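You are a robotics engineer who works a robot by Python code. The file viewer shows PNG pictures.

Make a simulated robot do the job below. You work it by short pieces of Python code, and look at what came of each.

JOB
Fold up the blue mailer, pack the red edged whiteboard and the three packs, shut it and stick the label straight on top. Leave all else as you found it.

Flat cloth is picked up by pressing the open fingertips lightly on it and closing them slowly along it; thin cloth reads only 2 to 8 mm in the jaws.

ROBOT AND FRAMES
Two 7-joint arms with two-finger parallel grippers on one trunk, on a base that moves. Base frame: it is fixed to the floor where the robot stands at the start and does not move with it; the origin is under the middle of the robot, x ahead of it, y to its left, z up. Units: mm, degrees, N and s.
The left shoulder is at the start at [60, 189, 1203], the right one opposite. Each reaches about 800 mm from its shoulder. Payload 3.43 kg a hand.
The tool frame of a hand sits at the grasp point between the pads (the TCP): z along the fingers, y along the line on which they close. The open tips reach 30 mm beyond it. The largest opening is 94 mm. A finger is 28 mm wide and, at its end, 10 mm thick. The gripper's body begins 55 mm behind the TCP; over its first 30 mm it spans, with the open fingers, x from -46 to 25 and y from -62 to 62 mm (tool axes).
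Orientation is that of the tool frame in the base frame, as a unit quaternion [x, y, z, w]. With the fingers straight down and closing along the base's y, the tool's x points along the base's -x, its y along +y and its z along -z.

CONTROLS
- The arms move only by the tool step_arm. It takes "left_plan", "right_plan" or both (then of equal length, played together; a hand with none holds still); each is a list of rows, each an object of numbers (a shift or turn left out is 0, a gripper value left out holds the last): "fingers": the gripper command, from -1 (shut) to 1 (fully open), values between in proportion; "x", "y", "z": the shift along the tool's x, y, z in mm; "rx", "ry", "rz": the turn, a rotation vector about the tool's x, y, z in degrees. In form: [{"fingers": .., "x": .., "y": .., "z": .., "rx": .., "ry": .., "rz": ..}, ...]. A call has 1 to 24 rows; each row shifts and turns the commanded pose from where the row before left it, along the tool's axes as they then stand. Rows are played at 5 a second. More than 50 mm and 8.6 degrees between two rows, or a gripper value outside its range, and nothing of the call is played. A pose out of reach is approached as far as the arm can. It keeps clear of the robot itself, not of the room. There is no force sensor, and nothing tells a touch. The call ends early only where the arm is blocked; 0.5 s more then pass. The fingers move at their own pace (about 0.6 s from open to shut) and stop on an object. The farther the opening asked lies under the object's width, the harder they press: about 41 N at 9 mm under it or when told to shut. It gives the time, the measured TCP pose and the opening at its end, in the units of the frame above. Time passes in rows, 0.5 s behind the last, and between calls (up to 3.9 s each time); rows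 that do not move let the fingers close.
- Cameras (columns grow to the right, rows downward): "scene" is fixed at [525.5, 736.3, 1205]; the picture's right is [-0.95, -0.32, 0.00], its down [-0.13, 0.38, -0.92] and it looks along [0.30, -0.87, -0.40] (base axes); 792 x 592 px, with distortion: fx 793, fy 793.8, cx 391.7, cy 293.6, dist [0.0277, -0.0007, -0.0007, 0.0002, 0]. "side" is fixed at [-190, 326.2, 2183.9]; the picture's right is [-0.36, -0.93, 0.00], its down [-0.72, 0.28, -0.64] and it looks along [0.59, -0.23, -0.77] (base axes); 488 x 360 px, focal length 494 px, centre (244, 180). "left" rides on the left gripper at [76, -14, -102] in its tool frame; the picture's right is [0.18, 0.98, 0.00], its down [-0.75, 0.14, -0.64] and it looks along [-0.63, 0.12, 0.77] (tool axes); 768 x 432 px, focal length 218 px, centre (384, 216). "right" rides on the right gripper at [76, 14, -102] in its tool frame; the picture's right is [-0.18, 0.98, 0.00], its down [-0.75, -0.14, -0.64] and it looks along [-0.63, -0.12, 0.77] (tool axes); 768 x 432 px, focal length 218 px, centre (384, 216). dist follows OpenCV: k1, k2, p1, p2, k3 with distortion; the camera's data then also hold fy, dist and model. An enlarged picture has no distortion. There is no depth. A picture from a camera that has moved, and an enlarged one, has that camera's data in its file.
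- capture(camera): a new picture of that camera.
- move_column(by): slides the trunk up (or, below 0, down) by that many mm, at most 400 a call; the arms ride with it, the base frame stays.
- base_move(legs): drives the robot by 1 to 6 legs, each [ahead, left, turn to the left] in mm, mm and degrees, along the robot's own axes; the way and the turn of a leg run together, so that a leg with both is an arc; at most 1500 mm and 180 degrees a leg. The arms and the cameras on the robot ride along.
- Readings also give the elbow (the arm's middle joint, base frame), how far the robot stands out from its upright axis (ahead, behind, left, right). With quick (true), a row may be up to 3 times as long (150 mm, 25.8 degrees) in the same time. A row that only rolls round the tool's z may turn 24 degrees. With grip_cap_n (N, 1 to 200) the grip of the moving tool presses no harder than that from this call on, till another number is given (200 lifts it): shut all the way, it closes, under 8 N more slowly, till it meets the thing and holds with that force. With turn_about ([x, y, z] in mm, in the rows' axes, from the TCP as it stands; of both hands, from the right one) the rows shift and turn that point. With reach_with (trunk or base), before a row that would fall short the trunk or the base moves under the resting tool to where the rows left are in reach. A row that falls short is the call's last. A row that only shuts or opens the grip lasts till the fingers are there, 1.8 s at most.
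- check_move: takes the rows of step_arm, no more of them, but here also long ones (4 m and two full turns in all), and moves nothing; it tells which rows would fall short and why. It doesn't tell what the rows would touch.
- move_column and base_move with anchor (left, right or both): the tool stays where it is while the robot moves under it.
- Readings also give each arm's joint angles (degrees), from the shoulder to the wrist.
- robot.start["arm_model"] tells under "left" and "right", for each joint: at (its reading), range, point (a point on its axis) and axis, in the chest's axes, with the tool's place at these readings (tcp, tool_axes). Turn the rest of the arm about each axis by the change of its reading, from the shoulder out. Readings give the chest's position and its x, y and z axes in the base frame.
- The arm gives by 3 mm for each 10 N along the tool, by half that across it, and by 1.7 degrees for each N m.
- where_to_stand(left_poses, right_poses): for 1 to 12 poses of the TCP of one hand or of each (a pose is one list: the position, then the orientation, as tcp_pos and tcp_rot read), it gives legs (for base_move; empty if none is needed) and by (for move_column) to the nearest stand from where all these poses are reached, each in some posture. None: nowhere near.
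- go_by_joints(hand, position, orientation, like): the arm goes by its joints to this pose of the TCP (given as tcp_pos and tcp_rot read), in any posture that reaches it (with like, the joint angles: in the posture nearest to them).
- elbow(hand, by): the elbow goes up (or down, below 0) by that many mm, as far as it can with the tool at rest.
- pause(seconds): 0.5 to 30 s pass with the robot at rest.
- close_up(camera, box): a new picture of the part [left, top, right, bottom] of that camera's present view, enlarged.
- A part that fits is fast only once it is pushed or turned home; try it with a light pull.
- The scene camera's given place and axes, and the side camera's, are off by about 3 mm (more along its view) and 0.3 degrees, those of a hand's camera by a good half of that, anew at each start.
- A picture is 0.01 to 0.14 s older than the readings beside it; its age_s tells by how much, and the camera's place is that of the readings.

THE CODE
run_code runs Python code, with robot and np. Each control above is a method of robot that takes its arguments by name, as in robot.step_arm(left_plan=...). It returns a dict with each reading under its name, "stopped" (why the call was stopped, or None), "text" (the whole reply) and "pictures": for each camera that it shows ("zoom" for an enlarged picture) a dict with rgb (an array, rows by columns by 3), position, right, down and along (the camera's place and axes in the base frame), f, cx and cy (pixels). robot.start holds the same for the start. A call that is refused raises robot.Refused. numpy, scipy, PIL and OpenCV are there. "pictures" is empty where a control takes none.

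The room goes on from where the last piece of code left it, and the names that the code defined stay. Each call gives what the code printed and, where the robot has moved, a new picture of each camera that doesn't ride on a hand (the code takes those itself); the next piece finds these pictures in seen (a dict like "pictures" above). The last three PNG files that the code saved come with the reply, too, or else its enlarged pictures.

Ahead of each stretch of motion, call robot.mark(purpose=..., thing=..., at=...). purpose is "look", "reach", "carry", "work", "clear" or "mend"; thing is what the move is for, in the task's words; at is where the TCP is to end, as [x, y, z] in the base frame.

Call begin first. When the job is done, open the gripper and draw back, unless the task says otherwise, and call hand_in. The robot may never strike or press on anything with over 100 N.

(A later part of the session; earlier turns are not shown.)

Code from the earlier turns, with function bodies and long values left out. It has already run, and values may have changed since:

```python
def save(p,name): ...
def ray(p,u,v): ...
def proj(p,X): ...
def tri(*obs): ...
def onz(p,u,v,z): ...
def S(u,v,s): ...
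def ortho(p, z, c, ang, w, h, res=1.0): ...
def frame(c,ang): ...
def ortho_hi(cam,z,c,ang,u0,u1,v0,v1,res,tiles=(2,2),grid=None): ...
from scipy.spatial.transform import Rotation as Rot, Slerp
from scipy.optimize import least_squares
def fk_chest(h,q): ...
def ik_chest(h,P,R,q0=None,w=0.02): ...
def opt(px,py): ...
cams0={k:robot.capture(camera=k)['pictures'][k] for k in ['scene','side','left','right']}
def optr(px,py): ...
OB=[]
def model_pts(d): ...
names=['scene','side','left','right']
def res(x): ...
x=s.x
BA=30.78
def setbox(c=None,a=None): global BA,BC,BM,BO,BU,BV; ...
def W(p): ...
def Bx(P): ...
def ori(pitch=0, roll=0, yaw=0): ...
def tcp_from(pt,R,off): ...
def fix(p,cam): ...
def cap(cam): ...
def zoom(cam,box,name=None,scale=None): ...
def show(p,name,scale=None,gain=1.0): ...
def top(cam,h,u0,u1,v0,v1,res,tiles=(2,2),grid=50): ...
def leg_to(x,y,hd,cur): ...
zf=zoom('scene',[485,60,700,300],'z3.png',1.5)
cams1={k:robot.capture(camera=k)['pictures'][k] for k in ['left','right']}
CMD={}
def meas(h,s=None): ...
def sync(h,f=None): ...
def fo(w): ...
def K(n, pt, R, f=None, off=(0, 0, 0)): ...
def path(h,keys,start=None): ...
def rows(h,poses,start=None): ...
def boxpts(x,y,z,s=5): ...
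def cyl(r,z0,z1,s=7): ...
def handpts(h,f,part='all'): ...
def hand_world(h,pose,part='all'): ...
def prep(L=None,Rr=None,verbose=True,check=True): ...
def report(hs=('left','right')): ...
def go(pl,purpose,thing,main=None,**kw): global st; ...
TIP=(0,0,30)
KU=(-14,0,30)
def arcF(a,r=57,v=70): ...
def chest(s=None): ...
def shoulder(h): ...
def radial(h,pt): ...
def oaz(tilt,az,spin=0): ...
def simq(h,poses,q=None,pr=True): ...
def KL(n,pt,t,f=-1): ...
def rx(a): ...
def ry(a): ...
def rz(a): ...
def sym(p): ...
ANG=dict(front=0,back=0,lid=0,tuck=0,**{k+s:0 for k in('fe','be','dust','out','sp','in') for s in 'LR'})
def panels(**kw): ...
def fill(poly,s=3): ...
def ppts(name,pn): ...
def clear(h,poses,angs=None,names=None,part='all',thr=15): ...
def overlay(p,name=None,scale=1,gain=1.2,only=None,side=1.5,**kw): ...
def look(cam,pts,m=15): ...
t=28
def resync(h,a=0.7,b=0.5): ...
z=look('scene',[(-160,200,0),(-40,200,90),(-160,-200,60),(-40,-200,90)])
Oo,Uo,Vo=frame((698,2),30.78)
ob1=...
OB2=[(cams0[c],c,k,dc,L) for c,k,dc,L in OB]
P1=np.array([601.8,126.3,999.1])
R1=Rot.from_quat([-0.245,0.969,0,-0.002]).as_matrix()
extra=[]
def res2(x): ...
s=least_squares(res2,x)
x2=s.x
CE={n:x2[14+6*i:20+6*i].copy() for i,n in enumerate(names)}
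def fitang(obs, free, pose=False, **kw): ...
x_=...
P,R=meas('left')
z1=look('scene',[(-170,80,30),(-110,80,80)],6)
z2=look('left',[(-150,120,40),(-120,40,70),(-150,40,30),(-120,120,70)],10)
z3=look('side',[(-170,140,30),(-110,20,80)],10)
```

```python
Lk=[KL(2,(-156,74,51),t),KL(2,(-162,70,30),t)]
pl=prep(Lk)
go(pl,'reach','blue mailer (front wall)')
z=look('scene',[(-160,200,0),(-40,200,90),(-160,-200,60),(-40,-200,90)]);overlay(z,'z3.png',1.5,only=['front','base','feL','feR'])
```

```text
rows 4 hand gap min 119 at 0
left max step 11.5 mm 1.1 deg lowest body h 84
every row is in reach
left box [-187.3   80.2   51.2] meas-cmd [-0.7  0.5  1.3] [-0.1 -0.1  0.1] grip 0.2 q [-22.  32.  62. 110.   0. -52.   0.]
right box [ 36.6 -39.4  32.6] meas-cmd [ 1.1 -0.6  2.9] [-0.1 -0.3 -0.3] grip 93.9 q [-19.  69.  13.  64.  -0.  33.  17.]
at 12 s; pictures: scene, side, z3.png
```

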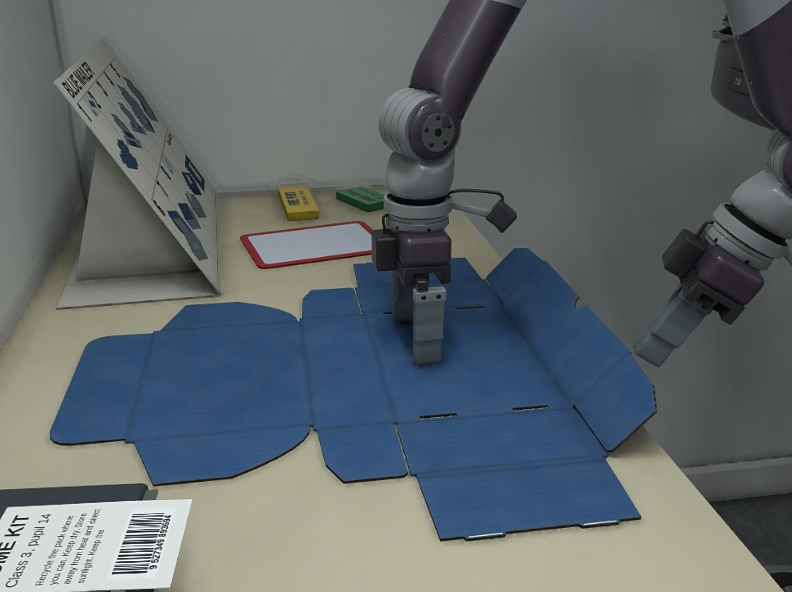

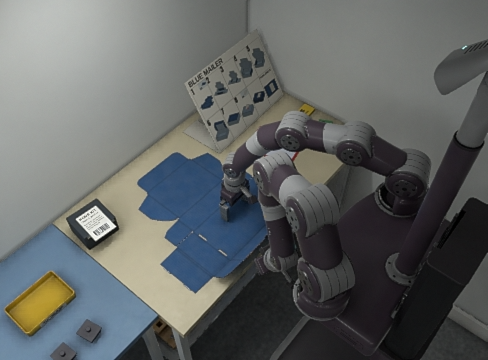

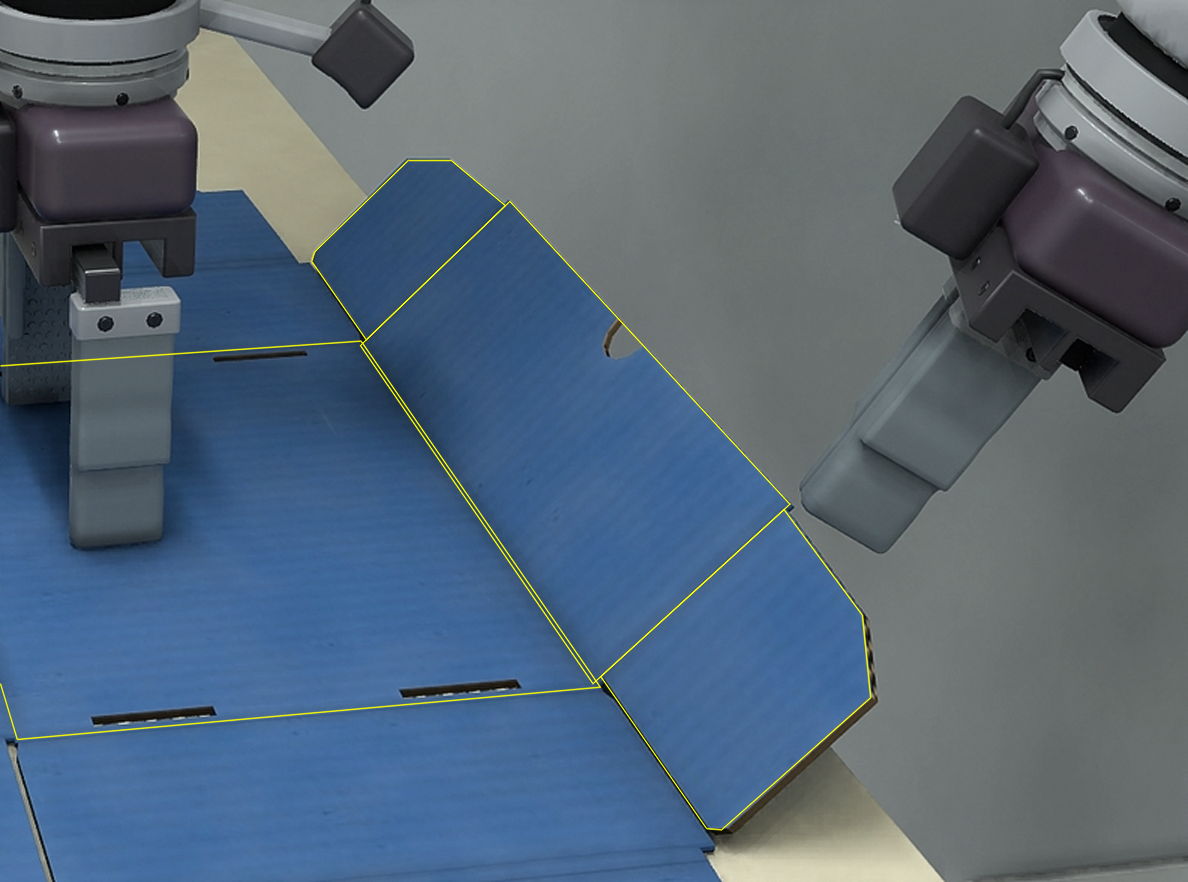

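```python
def arcF(a,r=57,v=70): return (-83.7-r*np.cos(np.radians(a)),v,3+r*np.sin(np.radians(a)))
vv=62
Lk=[KL(2,arcF(36,60,vv),t)]+[KL(1,arcF(a,57,vv),t) for a in (48,62,76,90,104,117,129,138,144,146,146,146)]
Lk+=[KL(1,arcF(a,57,vv),t) for a in (138,120,100)]+[KL(2,arcF(66,62,vv+15),t),KL(4,(-132,150,45),20)]
pl=prep(Lk)
go(pl,'work','blue mailer (front wall)')
z=look('scene',[(-160,200,0),(-40,200,90),(-160,-200,60),(-40,-200,90)]);overlay(z,'z3.png',1.5,only=['front','base','feL','feR'],front=85)
```

```text
rows 23 hand gap min 36 at 11
left max step 21.6 mm 4.8 deg lowest body h 87
every row is in reach
left box [-155.8  154.3   69.6] meas-cmd [-0.5  2.3  1.2] [-0.2  0.2 -0.1] grip 0.2 q [ -4.  27.  54. 113.  -1. -34.   0.]
right box [ 36.3 -39.6  32.6] meas-cmd [ 0.9 -0.8  2.9] [ 0.1 -0.2 -0.3] grip 93.9 q [-19.  69.  14.  64.  -0.  33.  17.]
at 17 s; pictures: scene, side, z3.png
```

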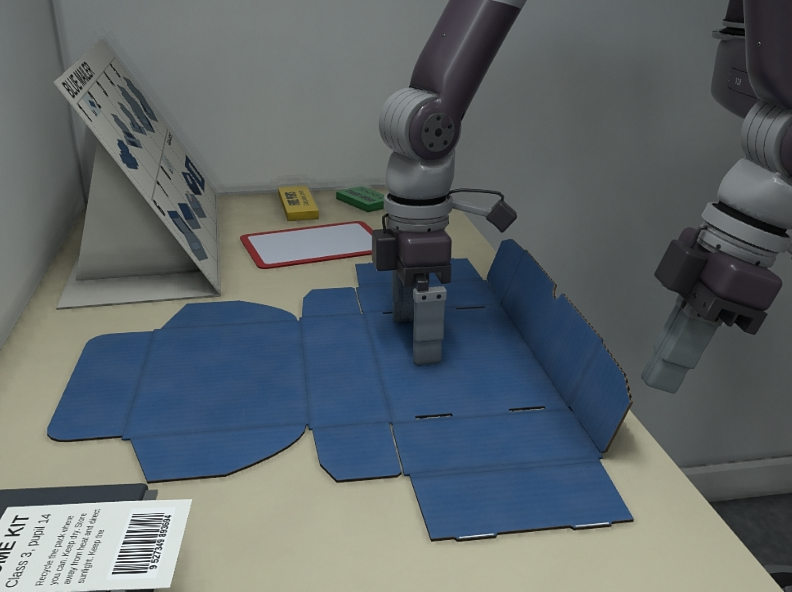

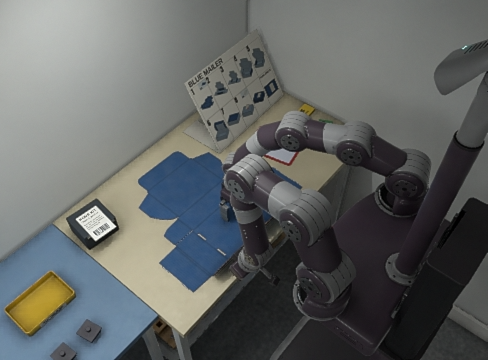

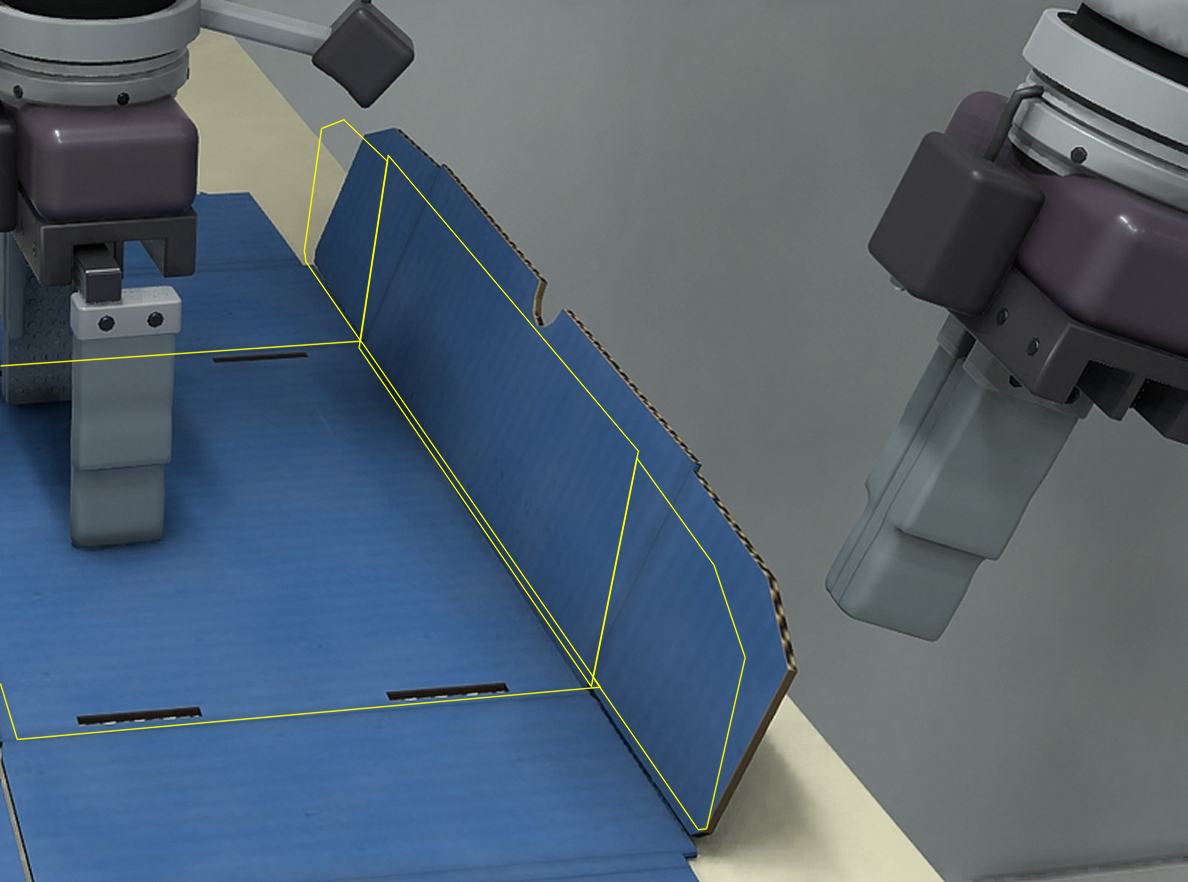

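```python
show(top('scene',3,-120,180,-300,300,0.5,(2,3)),'z1.png',gain=1.4)
show(top('left',3,-150,150,-300,300,0.5,(2,3)),'z2.png',gain=1.0)
```

```text
at 17 s; pictures: z1.png, z2.png
```

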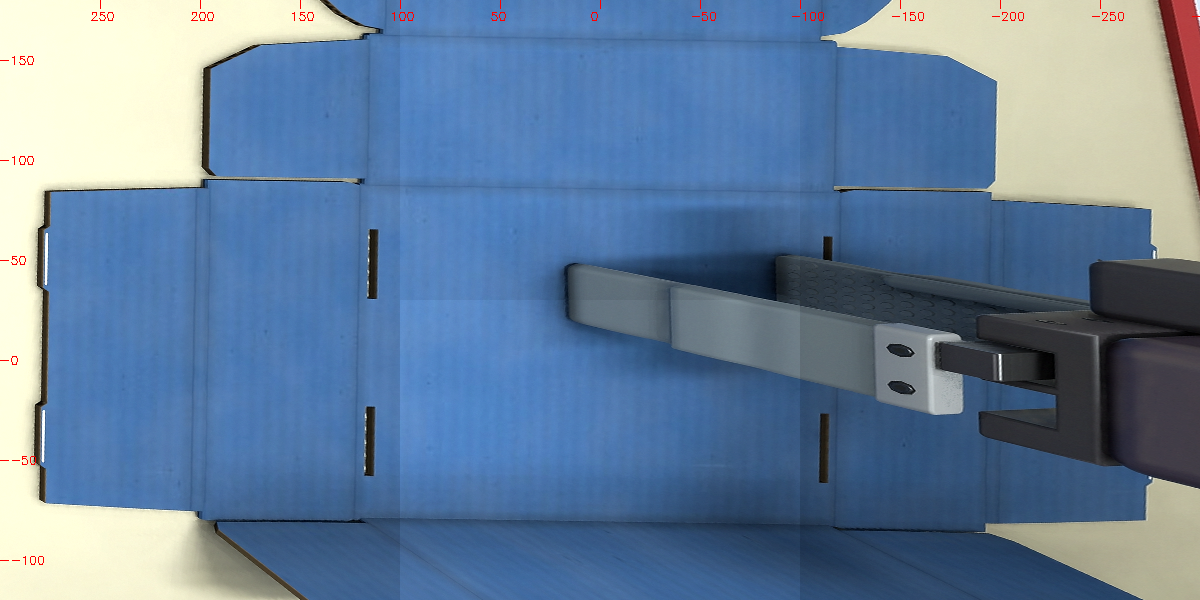

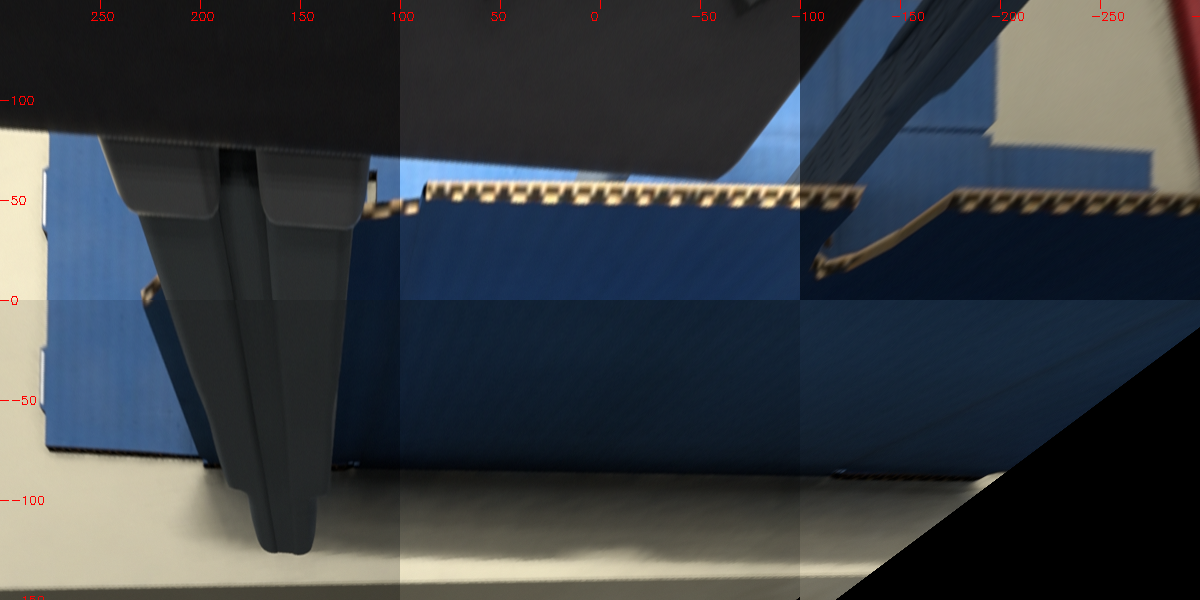

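```python
setbox(W((2.4,1.1,0))[:2],BA-0.91)
x_=fitang([(z,S(694,466,1.5),'front',(74.7,117.2,1.5)),(z,S(441,165,1.5),'front',(74.7,-117.2,1.5)),(z,S(788,669,1.5),'feL',(56.7,79,1.5)),(z,S(365,134,1.5),'feR',(56.7,79,1.5))],['front','feL','feR'],front=65)
ANG['front']=x_[0];resync('left')
def earpose(h,g,psi,wall,a=32,rA=62,rB=47,extra=0,gap=None):
    # front ear on side g (+1 left); leading finger behind the ear at angle psi
    ea=np.array([-np.cos(np.radians(wall)),0,np.sin(np.radians(wall))]);en=np.array([np.sin(np.radians(wall)),0,np.cos(np.radians(wall))]);ev=np.array([0,g,0.])
    s,c=np.sin(np.radians(psi)),np.cos(np.radians(psi));o=3+extra
    if psi<=90: d=rA*s-o*c-(rA-rB); e=rA*c+o*s
    else: d=rB*s-o*c; e=rB*c+o*s
    back=np.interp(psi,[0,20,90,125,180],[-30,-35,-25,-5,-4])
    w=max(d-back,0.) if gap is None else gap
    n=d-w/2
    pt=np.array([-83.7,g*117.2,3])+a*ea+n*en+(e+14)*ev
    return pt,ori(90-wall,0,-90*g),fo(w)
def KE(n,h,g,psi,wall,**k):
    pt,R,f=earpose(h,g,psi,wall,**k);return K(n,pt,R,f,TIP)
wl=69
psis=[8,22,38,54,70,85,100,115,130,143,154,162,166,166]
pt,R,f=earpose('left',1,-8,wl,gap=8)
Lk=[K(6,pt,R,f,TIP)]+[KE(1,'left',1,p,wl) for p in psis]
pl=prep(Lk)
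clear('left',pl['left'],[dict(feL=0)]*6+[dict(feL=p) for p in psis],thr=8)
print([round((p[2]+1)*47) for p in pl['left']])
q=simq('left',pl['left'])
```

```text
{'front': np.float64(69.6), 'feL': np.float64(-0.8), 'feR': np.float64(-0.7)} res mm [-0.1 -0.5  0.2  0.1 -0.1  0.5 -0.3  0.8]
rows 20 hand gap min 59 at 18
left max step 16.0 mm 19.8 deg lowest body h 85
every row is in reach
6 tip [-114.  193.   25.] {'feL': 1.6}
7 tip [-109.  190.   28.] {'feL': 1.4}
8 tip [-101.  182.   31.] {'feL': 1.2}
9 tip [-94. 170.  33.] {'feL': 1.0}
10 tip [-88. 155.  35.] {'feL': 0.8}
11 tip [-85. 140.  37.] {'feL': 0.7}
12 tip [-82. 126.  38.] {'feL': 0.5}
13 tip [-80. 114.  39.] {'feL': 0.6}
14 tip [-80. 103.  39.] {'front': 3.2, 'feL': 0.7}
15 tip [-83.  95.  38.] {'front': 3.0, 'feL': 0.8}
16 tip [-86.  90.  36.] {'front': 2.8, 'feL': 0.9}
17 tip [-89.  87.  35.] {'front': 2.7, 'feL': 1.0}
18 tip [-90.  86.  35.] {'front': 2.6, 'feL': 1.1}
19 tip [-90.  86.  35.] {'front': 2.6, 'feL': 1.1}
[1, 3, 4, 5, 7, 8, 23, 40, 53, 64, 70, 72, 66, 55, 43, 35, 28, 22, 19, 19]
[-158.  155.   67.] [ -3.  28.  54. 111.  -1. -34. -12.] 0.0
[-154.  162.   63.] [ -2.  29.  54. 110.  -1. -33. -31.] 0.0
[-149.  170.   58.] [  0.  30.  54. 109.  -1. -33. -52.] 0.0
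[-144.  179.   54.] [  2.  31.  54. 107.  -2. -33. -72.] 0.0
[-139.  186.   51.] [  4.  32.  54. 106.  -3. -33. -87.] 0.0
[-134.  192.   50.] [  5.  32.  54. 105.  -4. -32. -92.] 0.0
[-125.  193.   53.] [  5.  32.  53. 104.  -4. -30. -92.] 0.0
[-120.  190.   56.] [  4.  32.  52. 104.  -4. -29. -92.] 0.0
[-111.  182.   59.] [  2.  32.  51. 104.  -3. -28. -91.] 0.0
[-104.  170.   61.] [ -0.  32.  50. 103.  -1. -26. -90.] 0.0
[-99. 155.  63.] [ -4.  32.  50. 103.   2. -25. -90.] 0.0
[-96. 140.  65.] [ -7.  32.  49. 102.   5. -24. -89.] 0.0
[-93. 126.  66.] [-10.  32.  48. 102.   8. -23. -89.] 0.0
[-90. 114.  67.] [-12.  33.  48. 101.  10. -23. -89.] 0.0
[-91. 103.  67.] [-14.  33.  47. 101.  13. -22. -89.] 0.0
[-94.  95.  66.] [-16.  33.  47. 101.  14. -23. -89.] 0.0
[-97.  90.  64.] [-17.  33.  48. 101.  15. -23. -89.] 0.0
[-100.   87.   63.] [-18.  33.  48. 101.  15. -23. -88.] 0.0
[-101.   86.   63.] [-18.  33.  48. 101.  15. -24. -88.] 0.0
[-101.   86.   63.] [-18.  33.  48. 101.  15. -24. -88.] 0.0
at 17 s; pictures: scene, side
```

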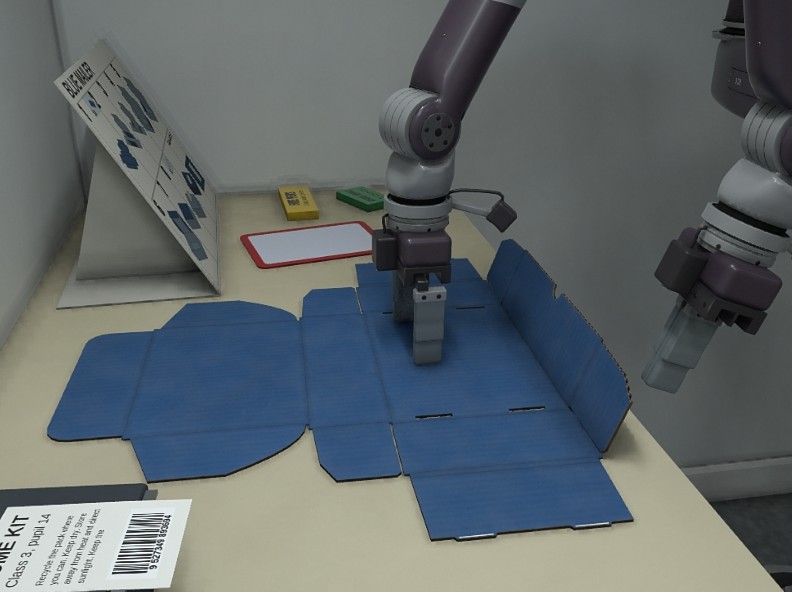

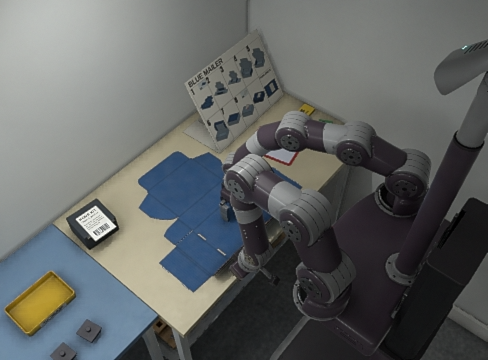

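```python
def lagf(poses,h):
    fs=[CMD[h][2]]+[p[2] for p in poses]
    return [(p[0],p[1],fs[i]) for i,p in enumerate(poses)]+[poses[-1]]
pt,R,f=earpose('left',1,-8,wl,gap=8)
pl=prep([K(13,pt,R,f,TIP)]);clear('left',pl['left'],thr=8)
go(pl,'reach','blue mailer (left front ear)')
resync('left')
ps=lagf(path('left',[KE(1,'left',1,p,wl) for p in psis]),'left')
pl=prep(ps)
go(pl,'work','blue mailer (left front ear)')
z=look('scene',[(-160,200,0),(-40,200,120),(-160,0,60),(0,0,120)]);overlay(z,'z3.png',1.5,only=['front','base','feL','feR'],feL=166)
show(cap('left'),'z1.png')
```

```text
rows 13 hand gap min 145 at 0
left max step 5.2 mm 8.5 deg lowest body h 85
every row is in reach
left box [-133.9  191.7   48.9] meas-cmd [ 0.6 -0.5 -1. ] [ 0.  -0.3  0.2] grip 8.1 q [  5.  32.  55. 105.  -4. -33. -92.]
right box [ 34.5 -40.3  32.6] meas-cmd [ 0.9 -0.9  2.9] [ 0.1 -0.2 -0.3] grip 94.0 q [-19.  69.  14.  64.  -0.  33.  17.]
rows 15 hand gap min 59 at 12
left max step 16.0 mm 0.2 deg lowest body h 89
every row is in reach
left box [-102.3   86.4   62. ] meas-cmd [-1.   0.1 -0.7] [0.3 0.1 0.2] grip 19.0 q [-19.  33.  48. 102.  17. -24. -88.]
right box [ 34.4 -40.2  32.6] meas-cmd [ 0.8 -0.9  2.9] [ 0.1 -0.2 -0.2] grip 94.0 q [-19.  69.  14.  64.  -0.  33.  17.]
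at 24 s; pictures: scene, side, z3.png, z1.png
```

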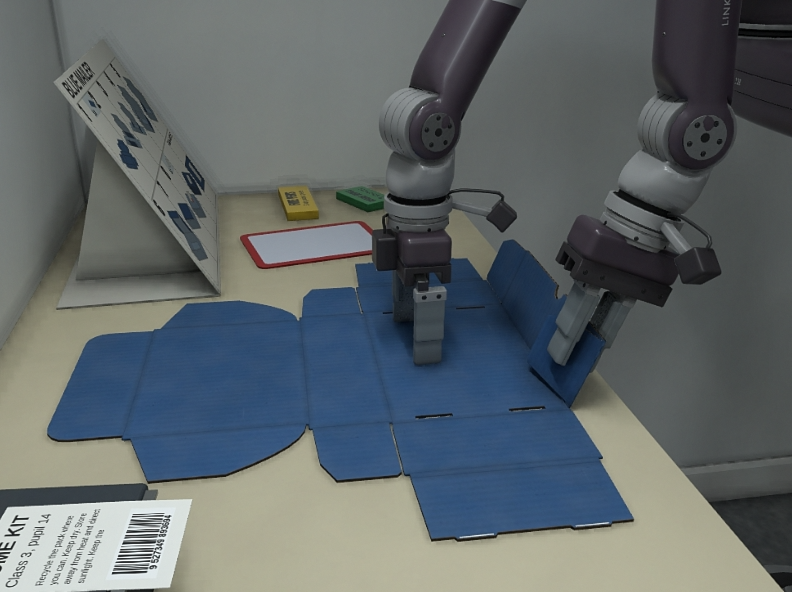

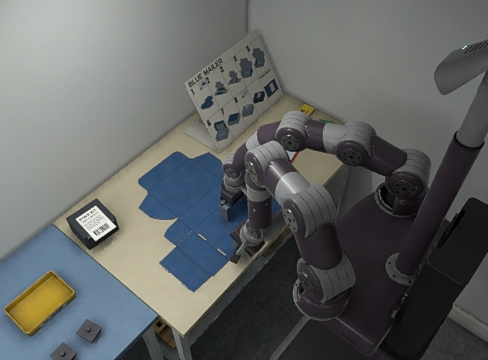

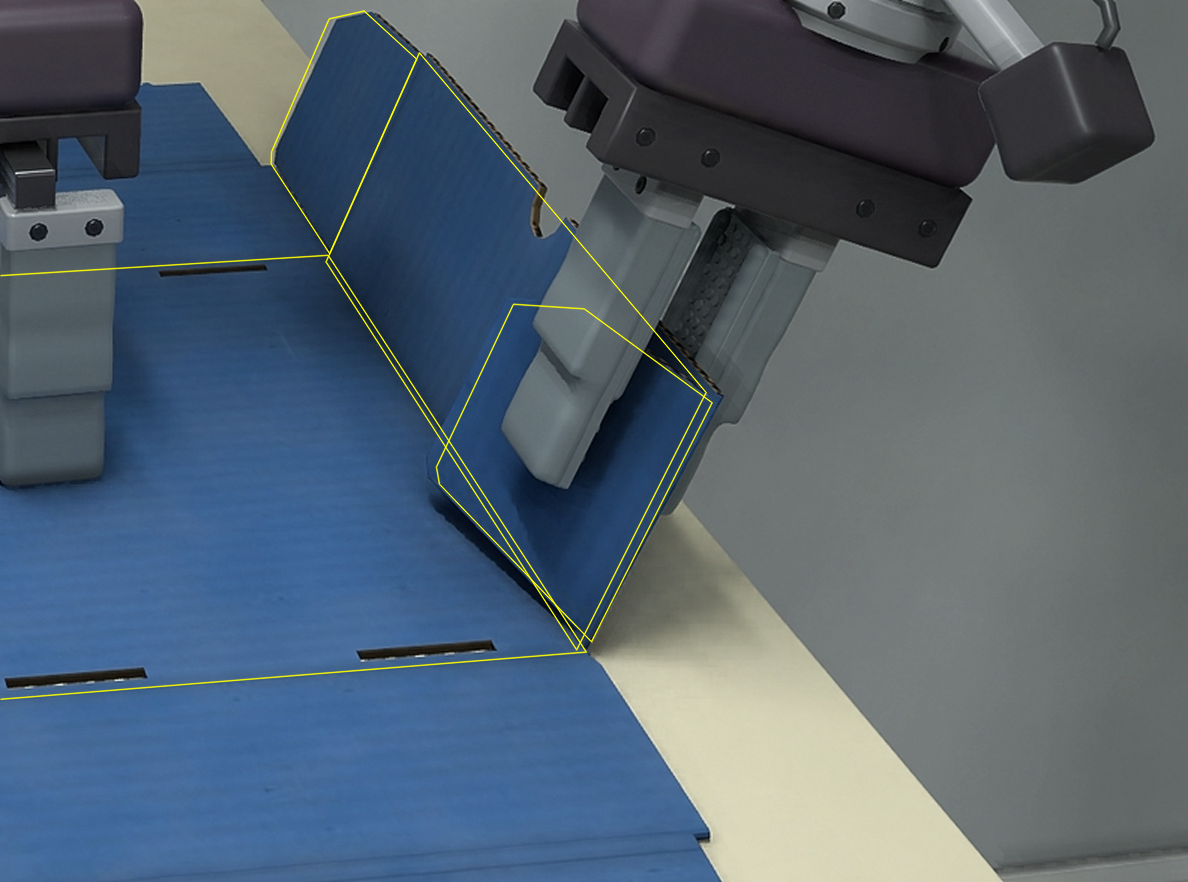

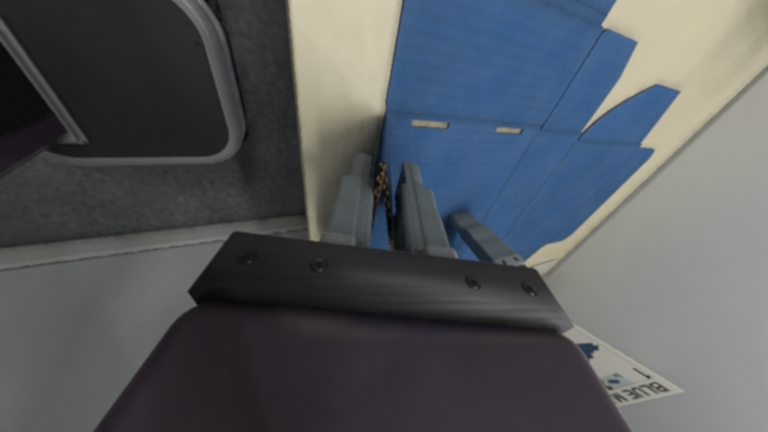

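```python
def rigid(h,d,yaw,n,dz=0):
    P,R,f=CMD[h];Rz=rz(yaw)
    return [(n,BO+Rz@(P-BO)+BM@np.array([d[0],d[1],dz]),Rz@R,f)]
pl=prep(rigid('left',(-77,0),1.7,9),rigid('right',(-77,0),1.7,9))
c=robot.check_move(**{h+'_plan':rows(h,pl[h]) for h in pl})
if 'every row' in c['text']:
    go(pl,'carry','blue mailer',main='right')
    setbox(W((-77,0,0))[:2],BA+1.7)
    show(top('scene',3,-120,180,-300,300,0.5,(2,3)),'z1.png',gain=1.4)
    show(top('left',3,-150,330,0,400,0.5,(2,2)),'z2.png',gain=1.0)
```

```text
rows 9 hand gap min 59 at 3
left max step 11.2 mm 0.2 deg lowest body h 98
right max step 10.7 mm 0.2 deg lowest body h 85
every row is in reach
left box [-180.4   83.7   63.1] meas-cmd [0.4 0.4 0.4] [ 0.2 -0.3  0.3] grip 19.0 q [-27.  28.  57. 111.  18. -35. -78.]
right box [-42.  -38.   32.1] meas-cmd [0.2 0.3 2.4] [ 0.   0.  -0.1] grip 93.7 q [-23.  57.  23.  80.  -0.  19.  19.]
at 26 s; pictures: scene, side, z1.png, z2.png
```

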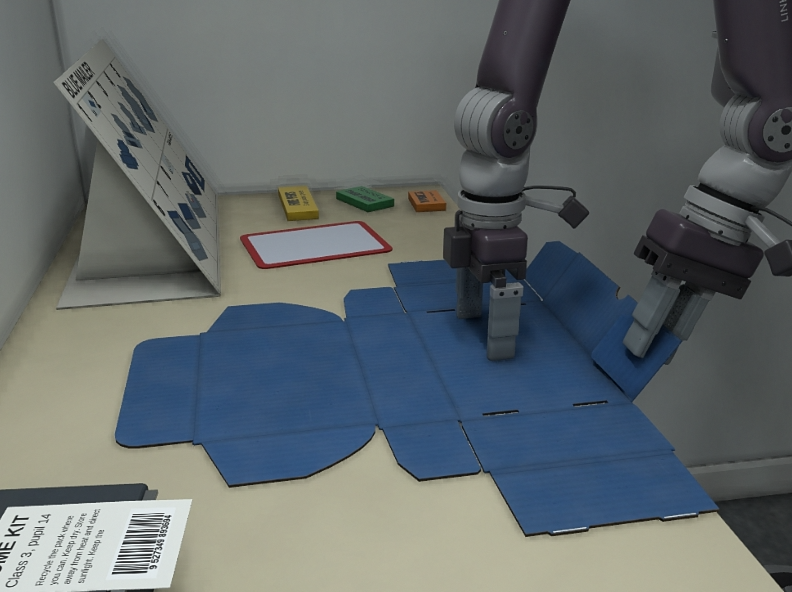

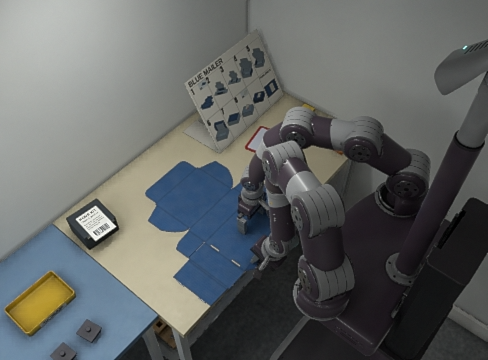

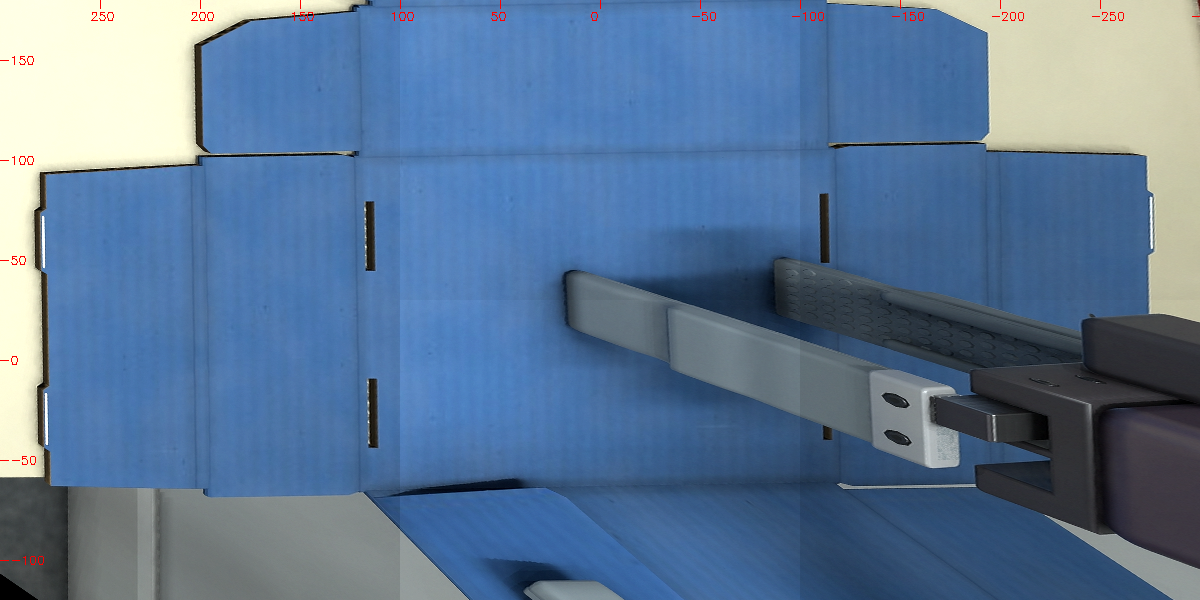

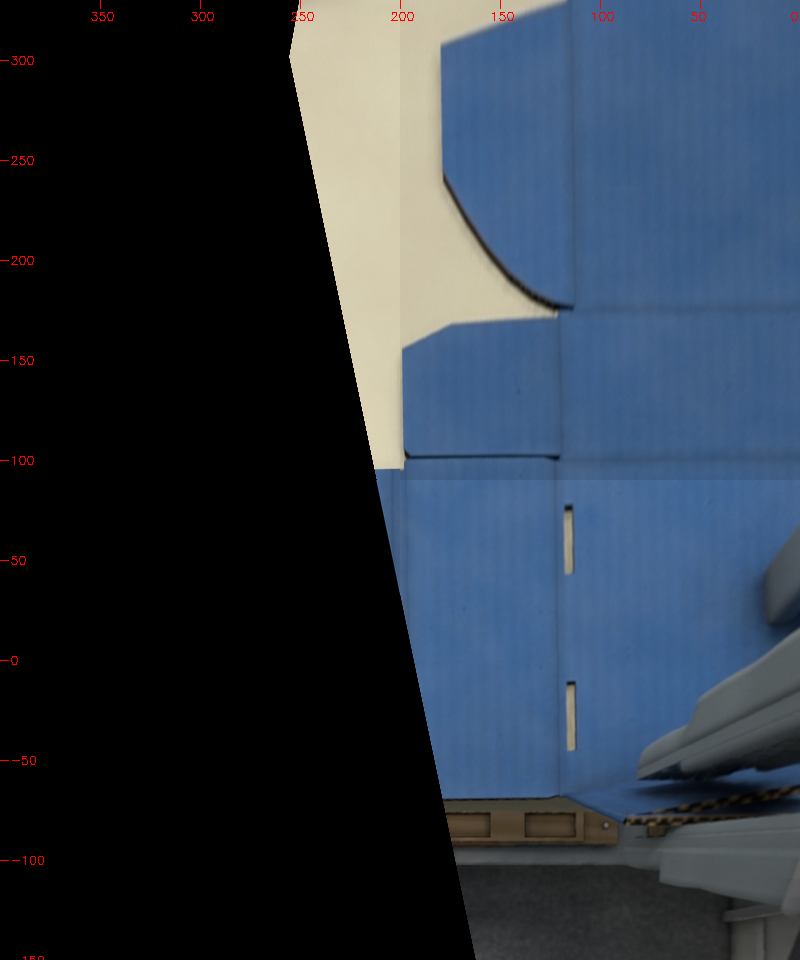

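```python
P,R,f=CMD['left']
Lk=[(2,P,R,f),(3,P+BM@np.array([-3,0,0.]),R,fo(14))]
Rk=[K(2,(36,-39,5.5),ori(0,0,0),1,TIP),K(3,(38,-40,6),ori(),1,TIP)]
pl=prep(Lk,Rk)
go(pl,'mend','blue mailer',main='left')
show(top('scene',3,-120,180,-300,300,0.5,(2,3)),'z1.png',gain=1.4)
z=look('scene',[(-160,200,0),(-40,200,120),(-160,-200,60),(0,0,120)]);overlay(z,'z3.png',1.5,only=['front','base','feL','feR'],feL=170)
```

```text
rows 5 hand gap min 57 at 1
left max step 1.4 mm 0.0 deg lowest body h 98
right max step 3.4 mm 2.0 deg lowest body h 88
every row is in reach
left box [-103.6   86.    63. ] meas-cmd [ 0.6 -0.3  0.3] [-0.2 -0.7  0.2] grip 15.3 q [-28.  27.  58. 111.  17. -36. -77.]
right box [ 36.5 -41.1  36. ] meas-cmd [-1.5 -1.1  0. ] [-0.  -0.1 -0.1] grip 94.2 q [-23.  57.  22.  80.  -0.  20.  23.]
at 29 s; pictures: scene, side, z1.png, z3.png
```

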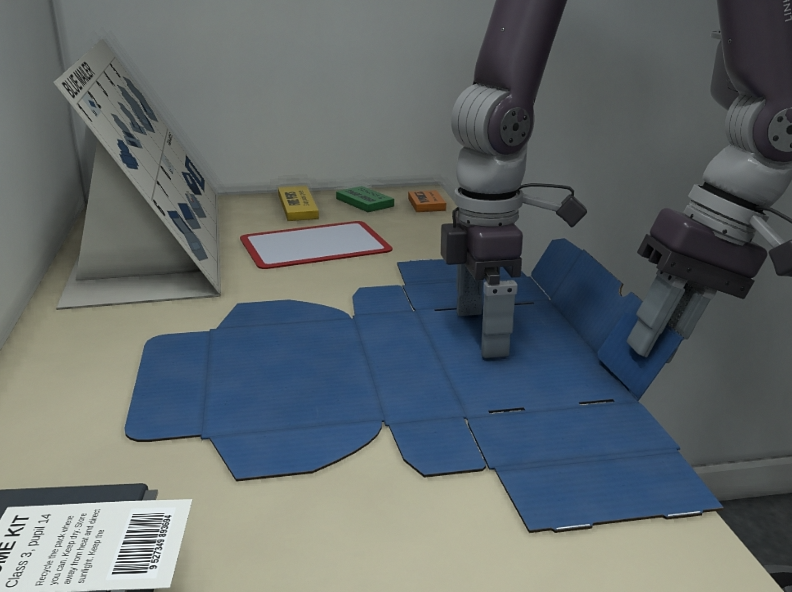

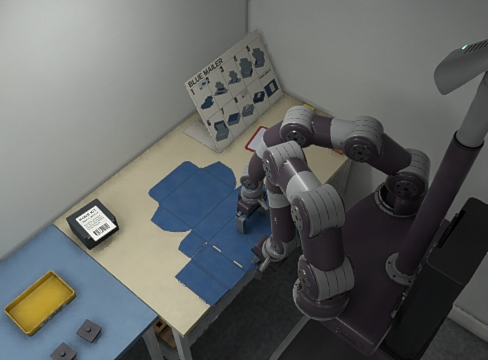

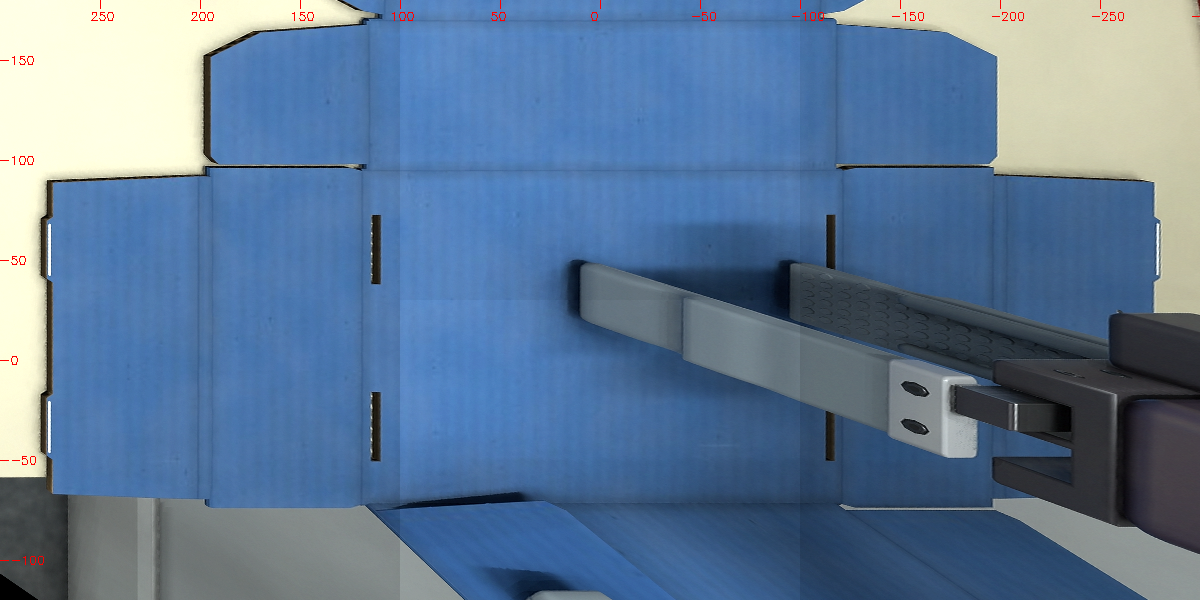

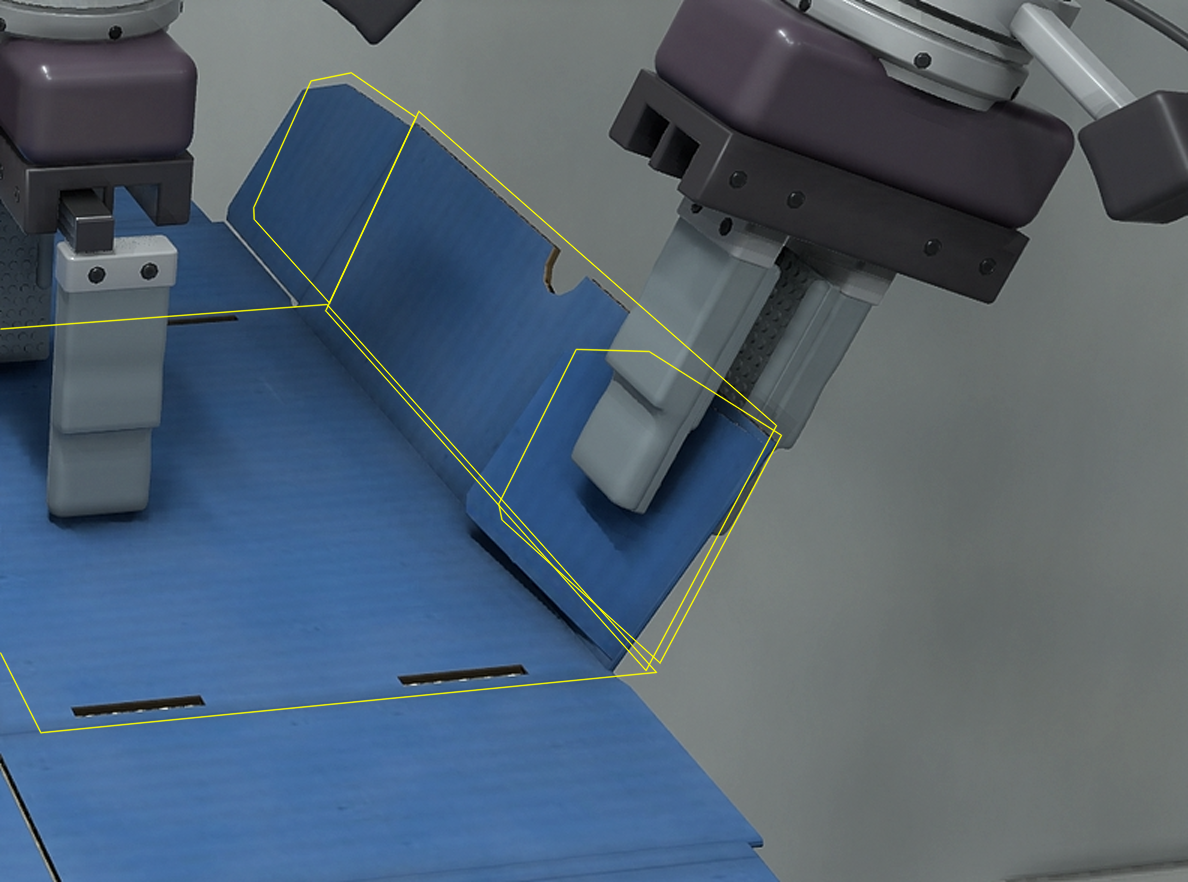

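```python
P,R,f=CMD['left']
Lk=[(4,P+BM@np.array([-11,0,1.5]),R,fo(16)),(3,P+BM@np.array([-11,0,1.5]),R,fo(16))]
Rk=[K(5,(40,-42,6),ori(),1,TIP),K(2,(40,-42,-1.5),ori(),1,TIP)]
pl=prep(Lk,Rk)
c=robot.check_move(**{h+'_plan':rows(h,pl[h]) for h in pl})
if 'every row' in c['text']:
    go(pl,'carry','blue mailer',main='left')
    show(top('scene',3,-120,180,-300,300,0.5,(2,3)),'z1.png',gain=1.4)
    show(top('left',3,-150,330,0,400,0.5,(2,2)),'z2.png',gain=1.0)
```

```text
rows 7 hand gap min 63 at 0
left max step 3.7 mm 0.0 deg lowest body h 98
right max step 4.1 mm 0.0 deg lowest body h 84
every row is in reach
left box [-114.9   87.8   64. ] meas-cmd [ 0.4  1.5 -0.2] [-0.1 -0.2  0.2] grip 16.2 q [-29.  27.  58. 112.  17. -37. -76.]
right box [ 38.1 -41.5  33.1] meas-cmd [-1.9  0.5  4.6] [-0.  -0.1 -0.1] grip 94.1 q [-22.  58.  22.  80.  -0.  20.  22.]
at 30 s; pictures: scene, side, z1.png, z2.png
```

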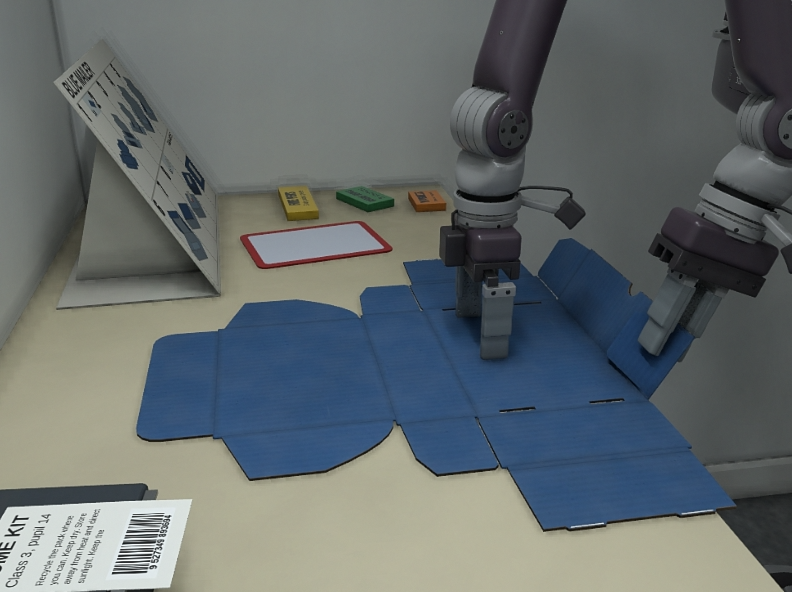

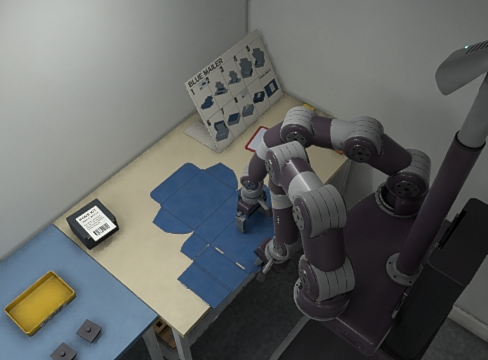

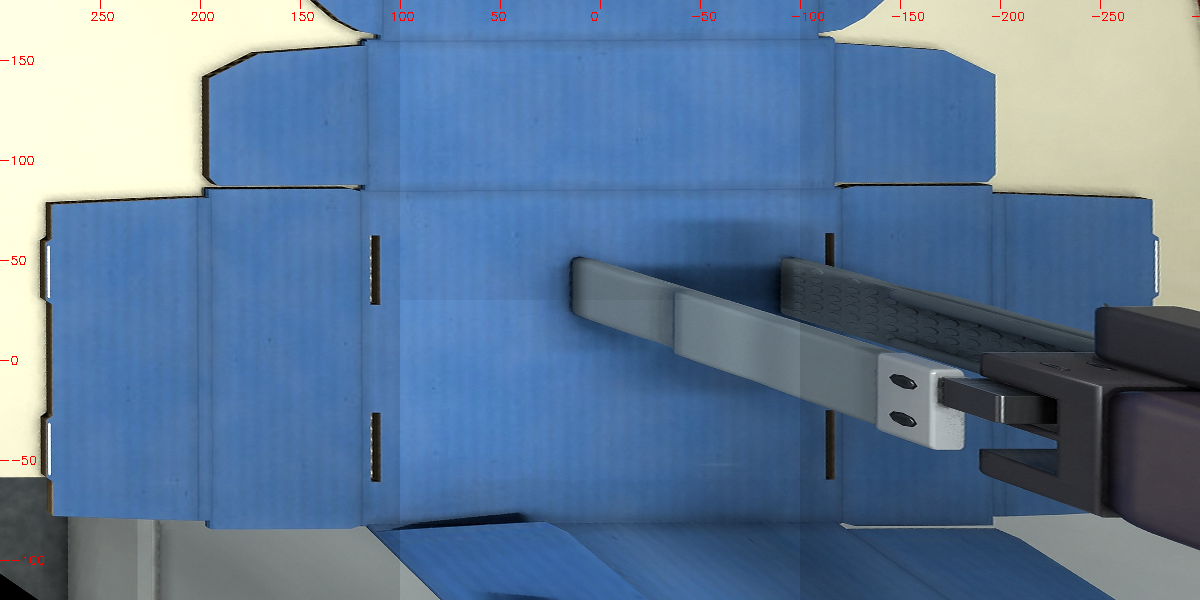

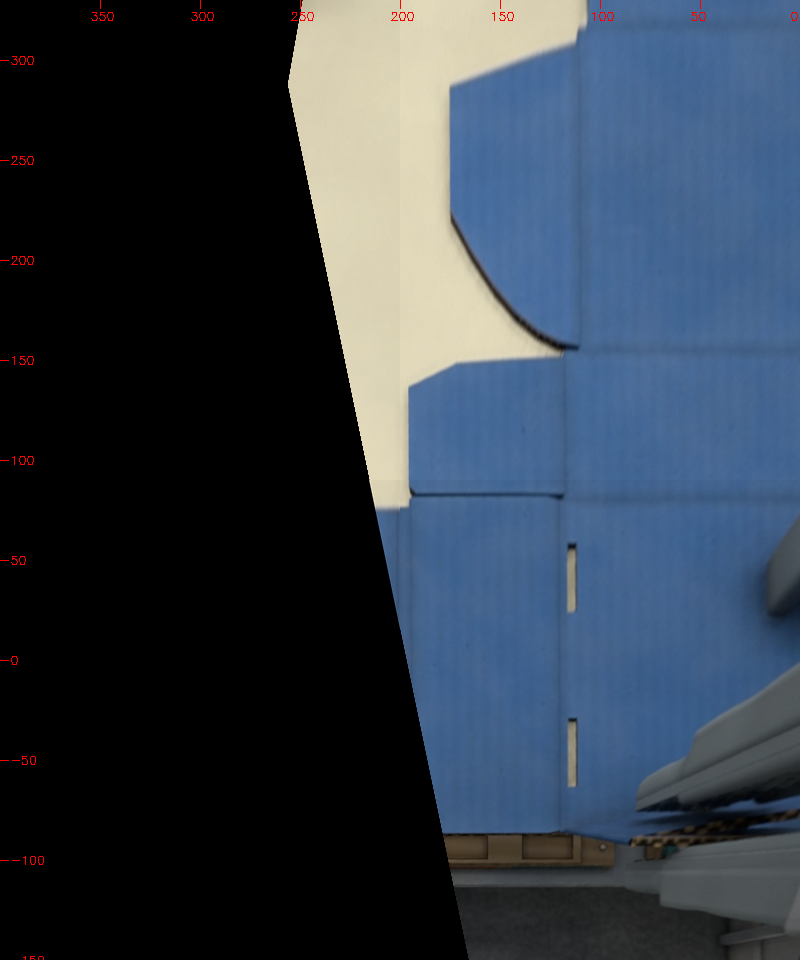

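```python
setbox(W((0.5,-0.9,0))[:2],BA+0.2)
resync('left',0.5,0.3)
PA=(0,47,30)
P,R,f=CMD['left']
Lk=[(2,P-R[:,2]*14,R,fo(44)),(3,P-R[:,2]*66,R,fo(56)),
    K(5,(-30,135,125),ori(12,-2,-52),fo(80),TIP),K(5,(85,157,75),ori(2,-4,-14),1,TIP),K(3,(116,203,20),ori(0,-4,0),1,PA),K(3,(116,201.5,-1.2),ori(0,-4,0),1,PA)]
pl=prep(Lk);clear('left',pl['left'],dict(feL=76),names=['front','feL','beL','back','outL'],thr=12)
q=simq('left',pl['left'],pr=False);print(np.round(q)[::2])
```

```text
rows 21 hand gap min 73 at 0
left max step 30.2 mm 10.5 deg lowest body h 84
every row is in reach
0 tip [-106.   88.   41.] {'front': 5.7}
18 tip [116. 156.  14.] {'beL': 9.7}
19 tip [116. 155.   7.] {'beL': 4.5, 'back': 6.9}
20 tip [116. 155.   2.] {'beL': 4.2, 'back': 2.4}
[[-29.  26.  58. 113.  17. -37. -76.]
 [-30.  21.  57. 119.  18. -36. -76.]
 [-32.  14.  54. 127.  20. -34. -76.]
 [-23.  11.  49. 126.  18. -25. -74.]
 [-11.  12.  45. 117.  12.  -8. -61.]
 [ -4.  13.  50. 101.  14.   7. -53.]
 [ -1.  28.  40.  88.  11.  18. -36.]
 [  0.  42.  34.  76.   9.  27. -21.]
 [  0.  54.  29.  66.   8.  31.  -8.]
 [ -0.  59.  28.  62.   8.  32.  -6.]
 [ -0.  61.  28.  60.   8.  31.  -6.]]
at 30 s; pictures: scene, side
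```

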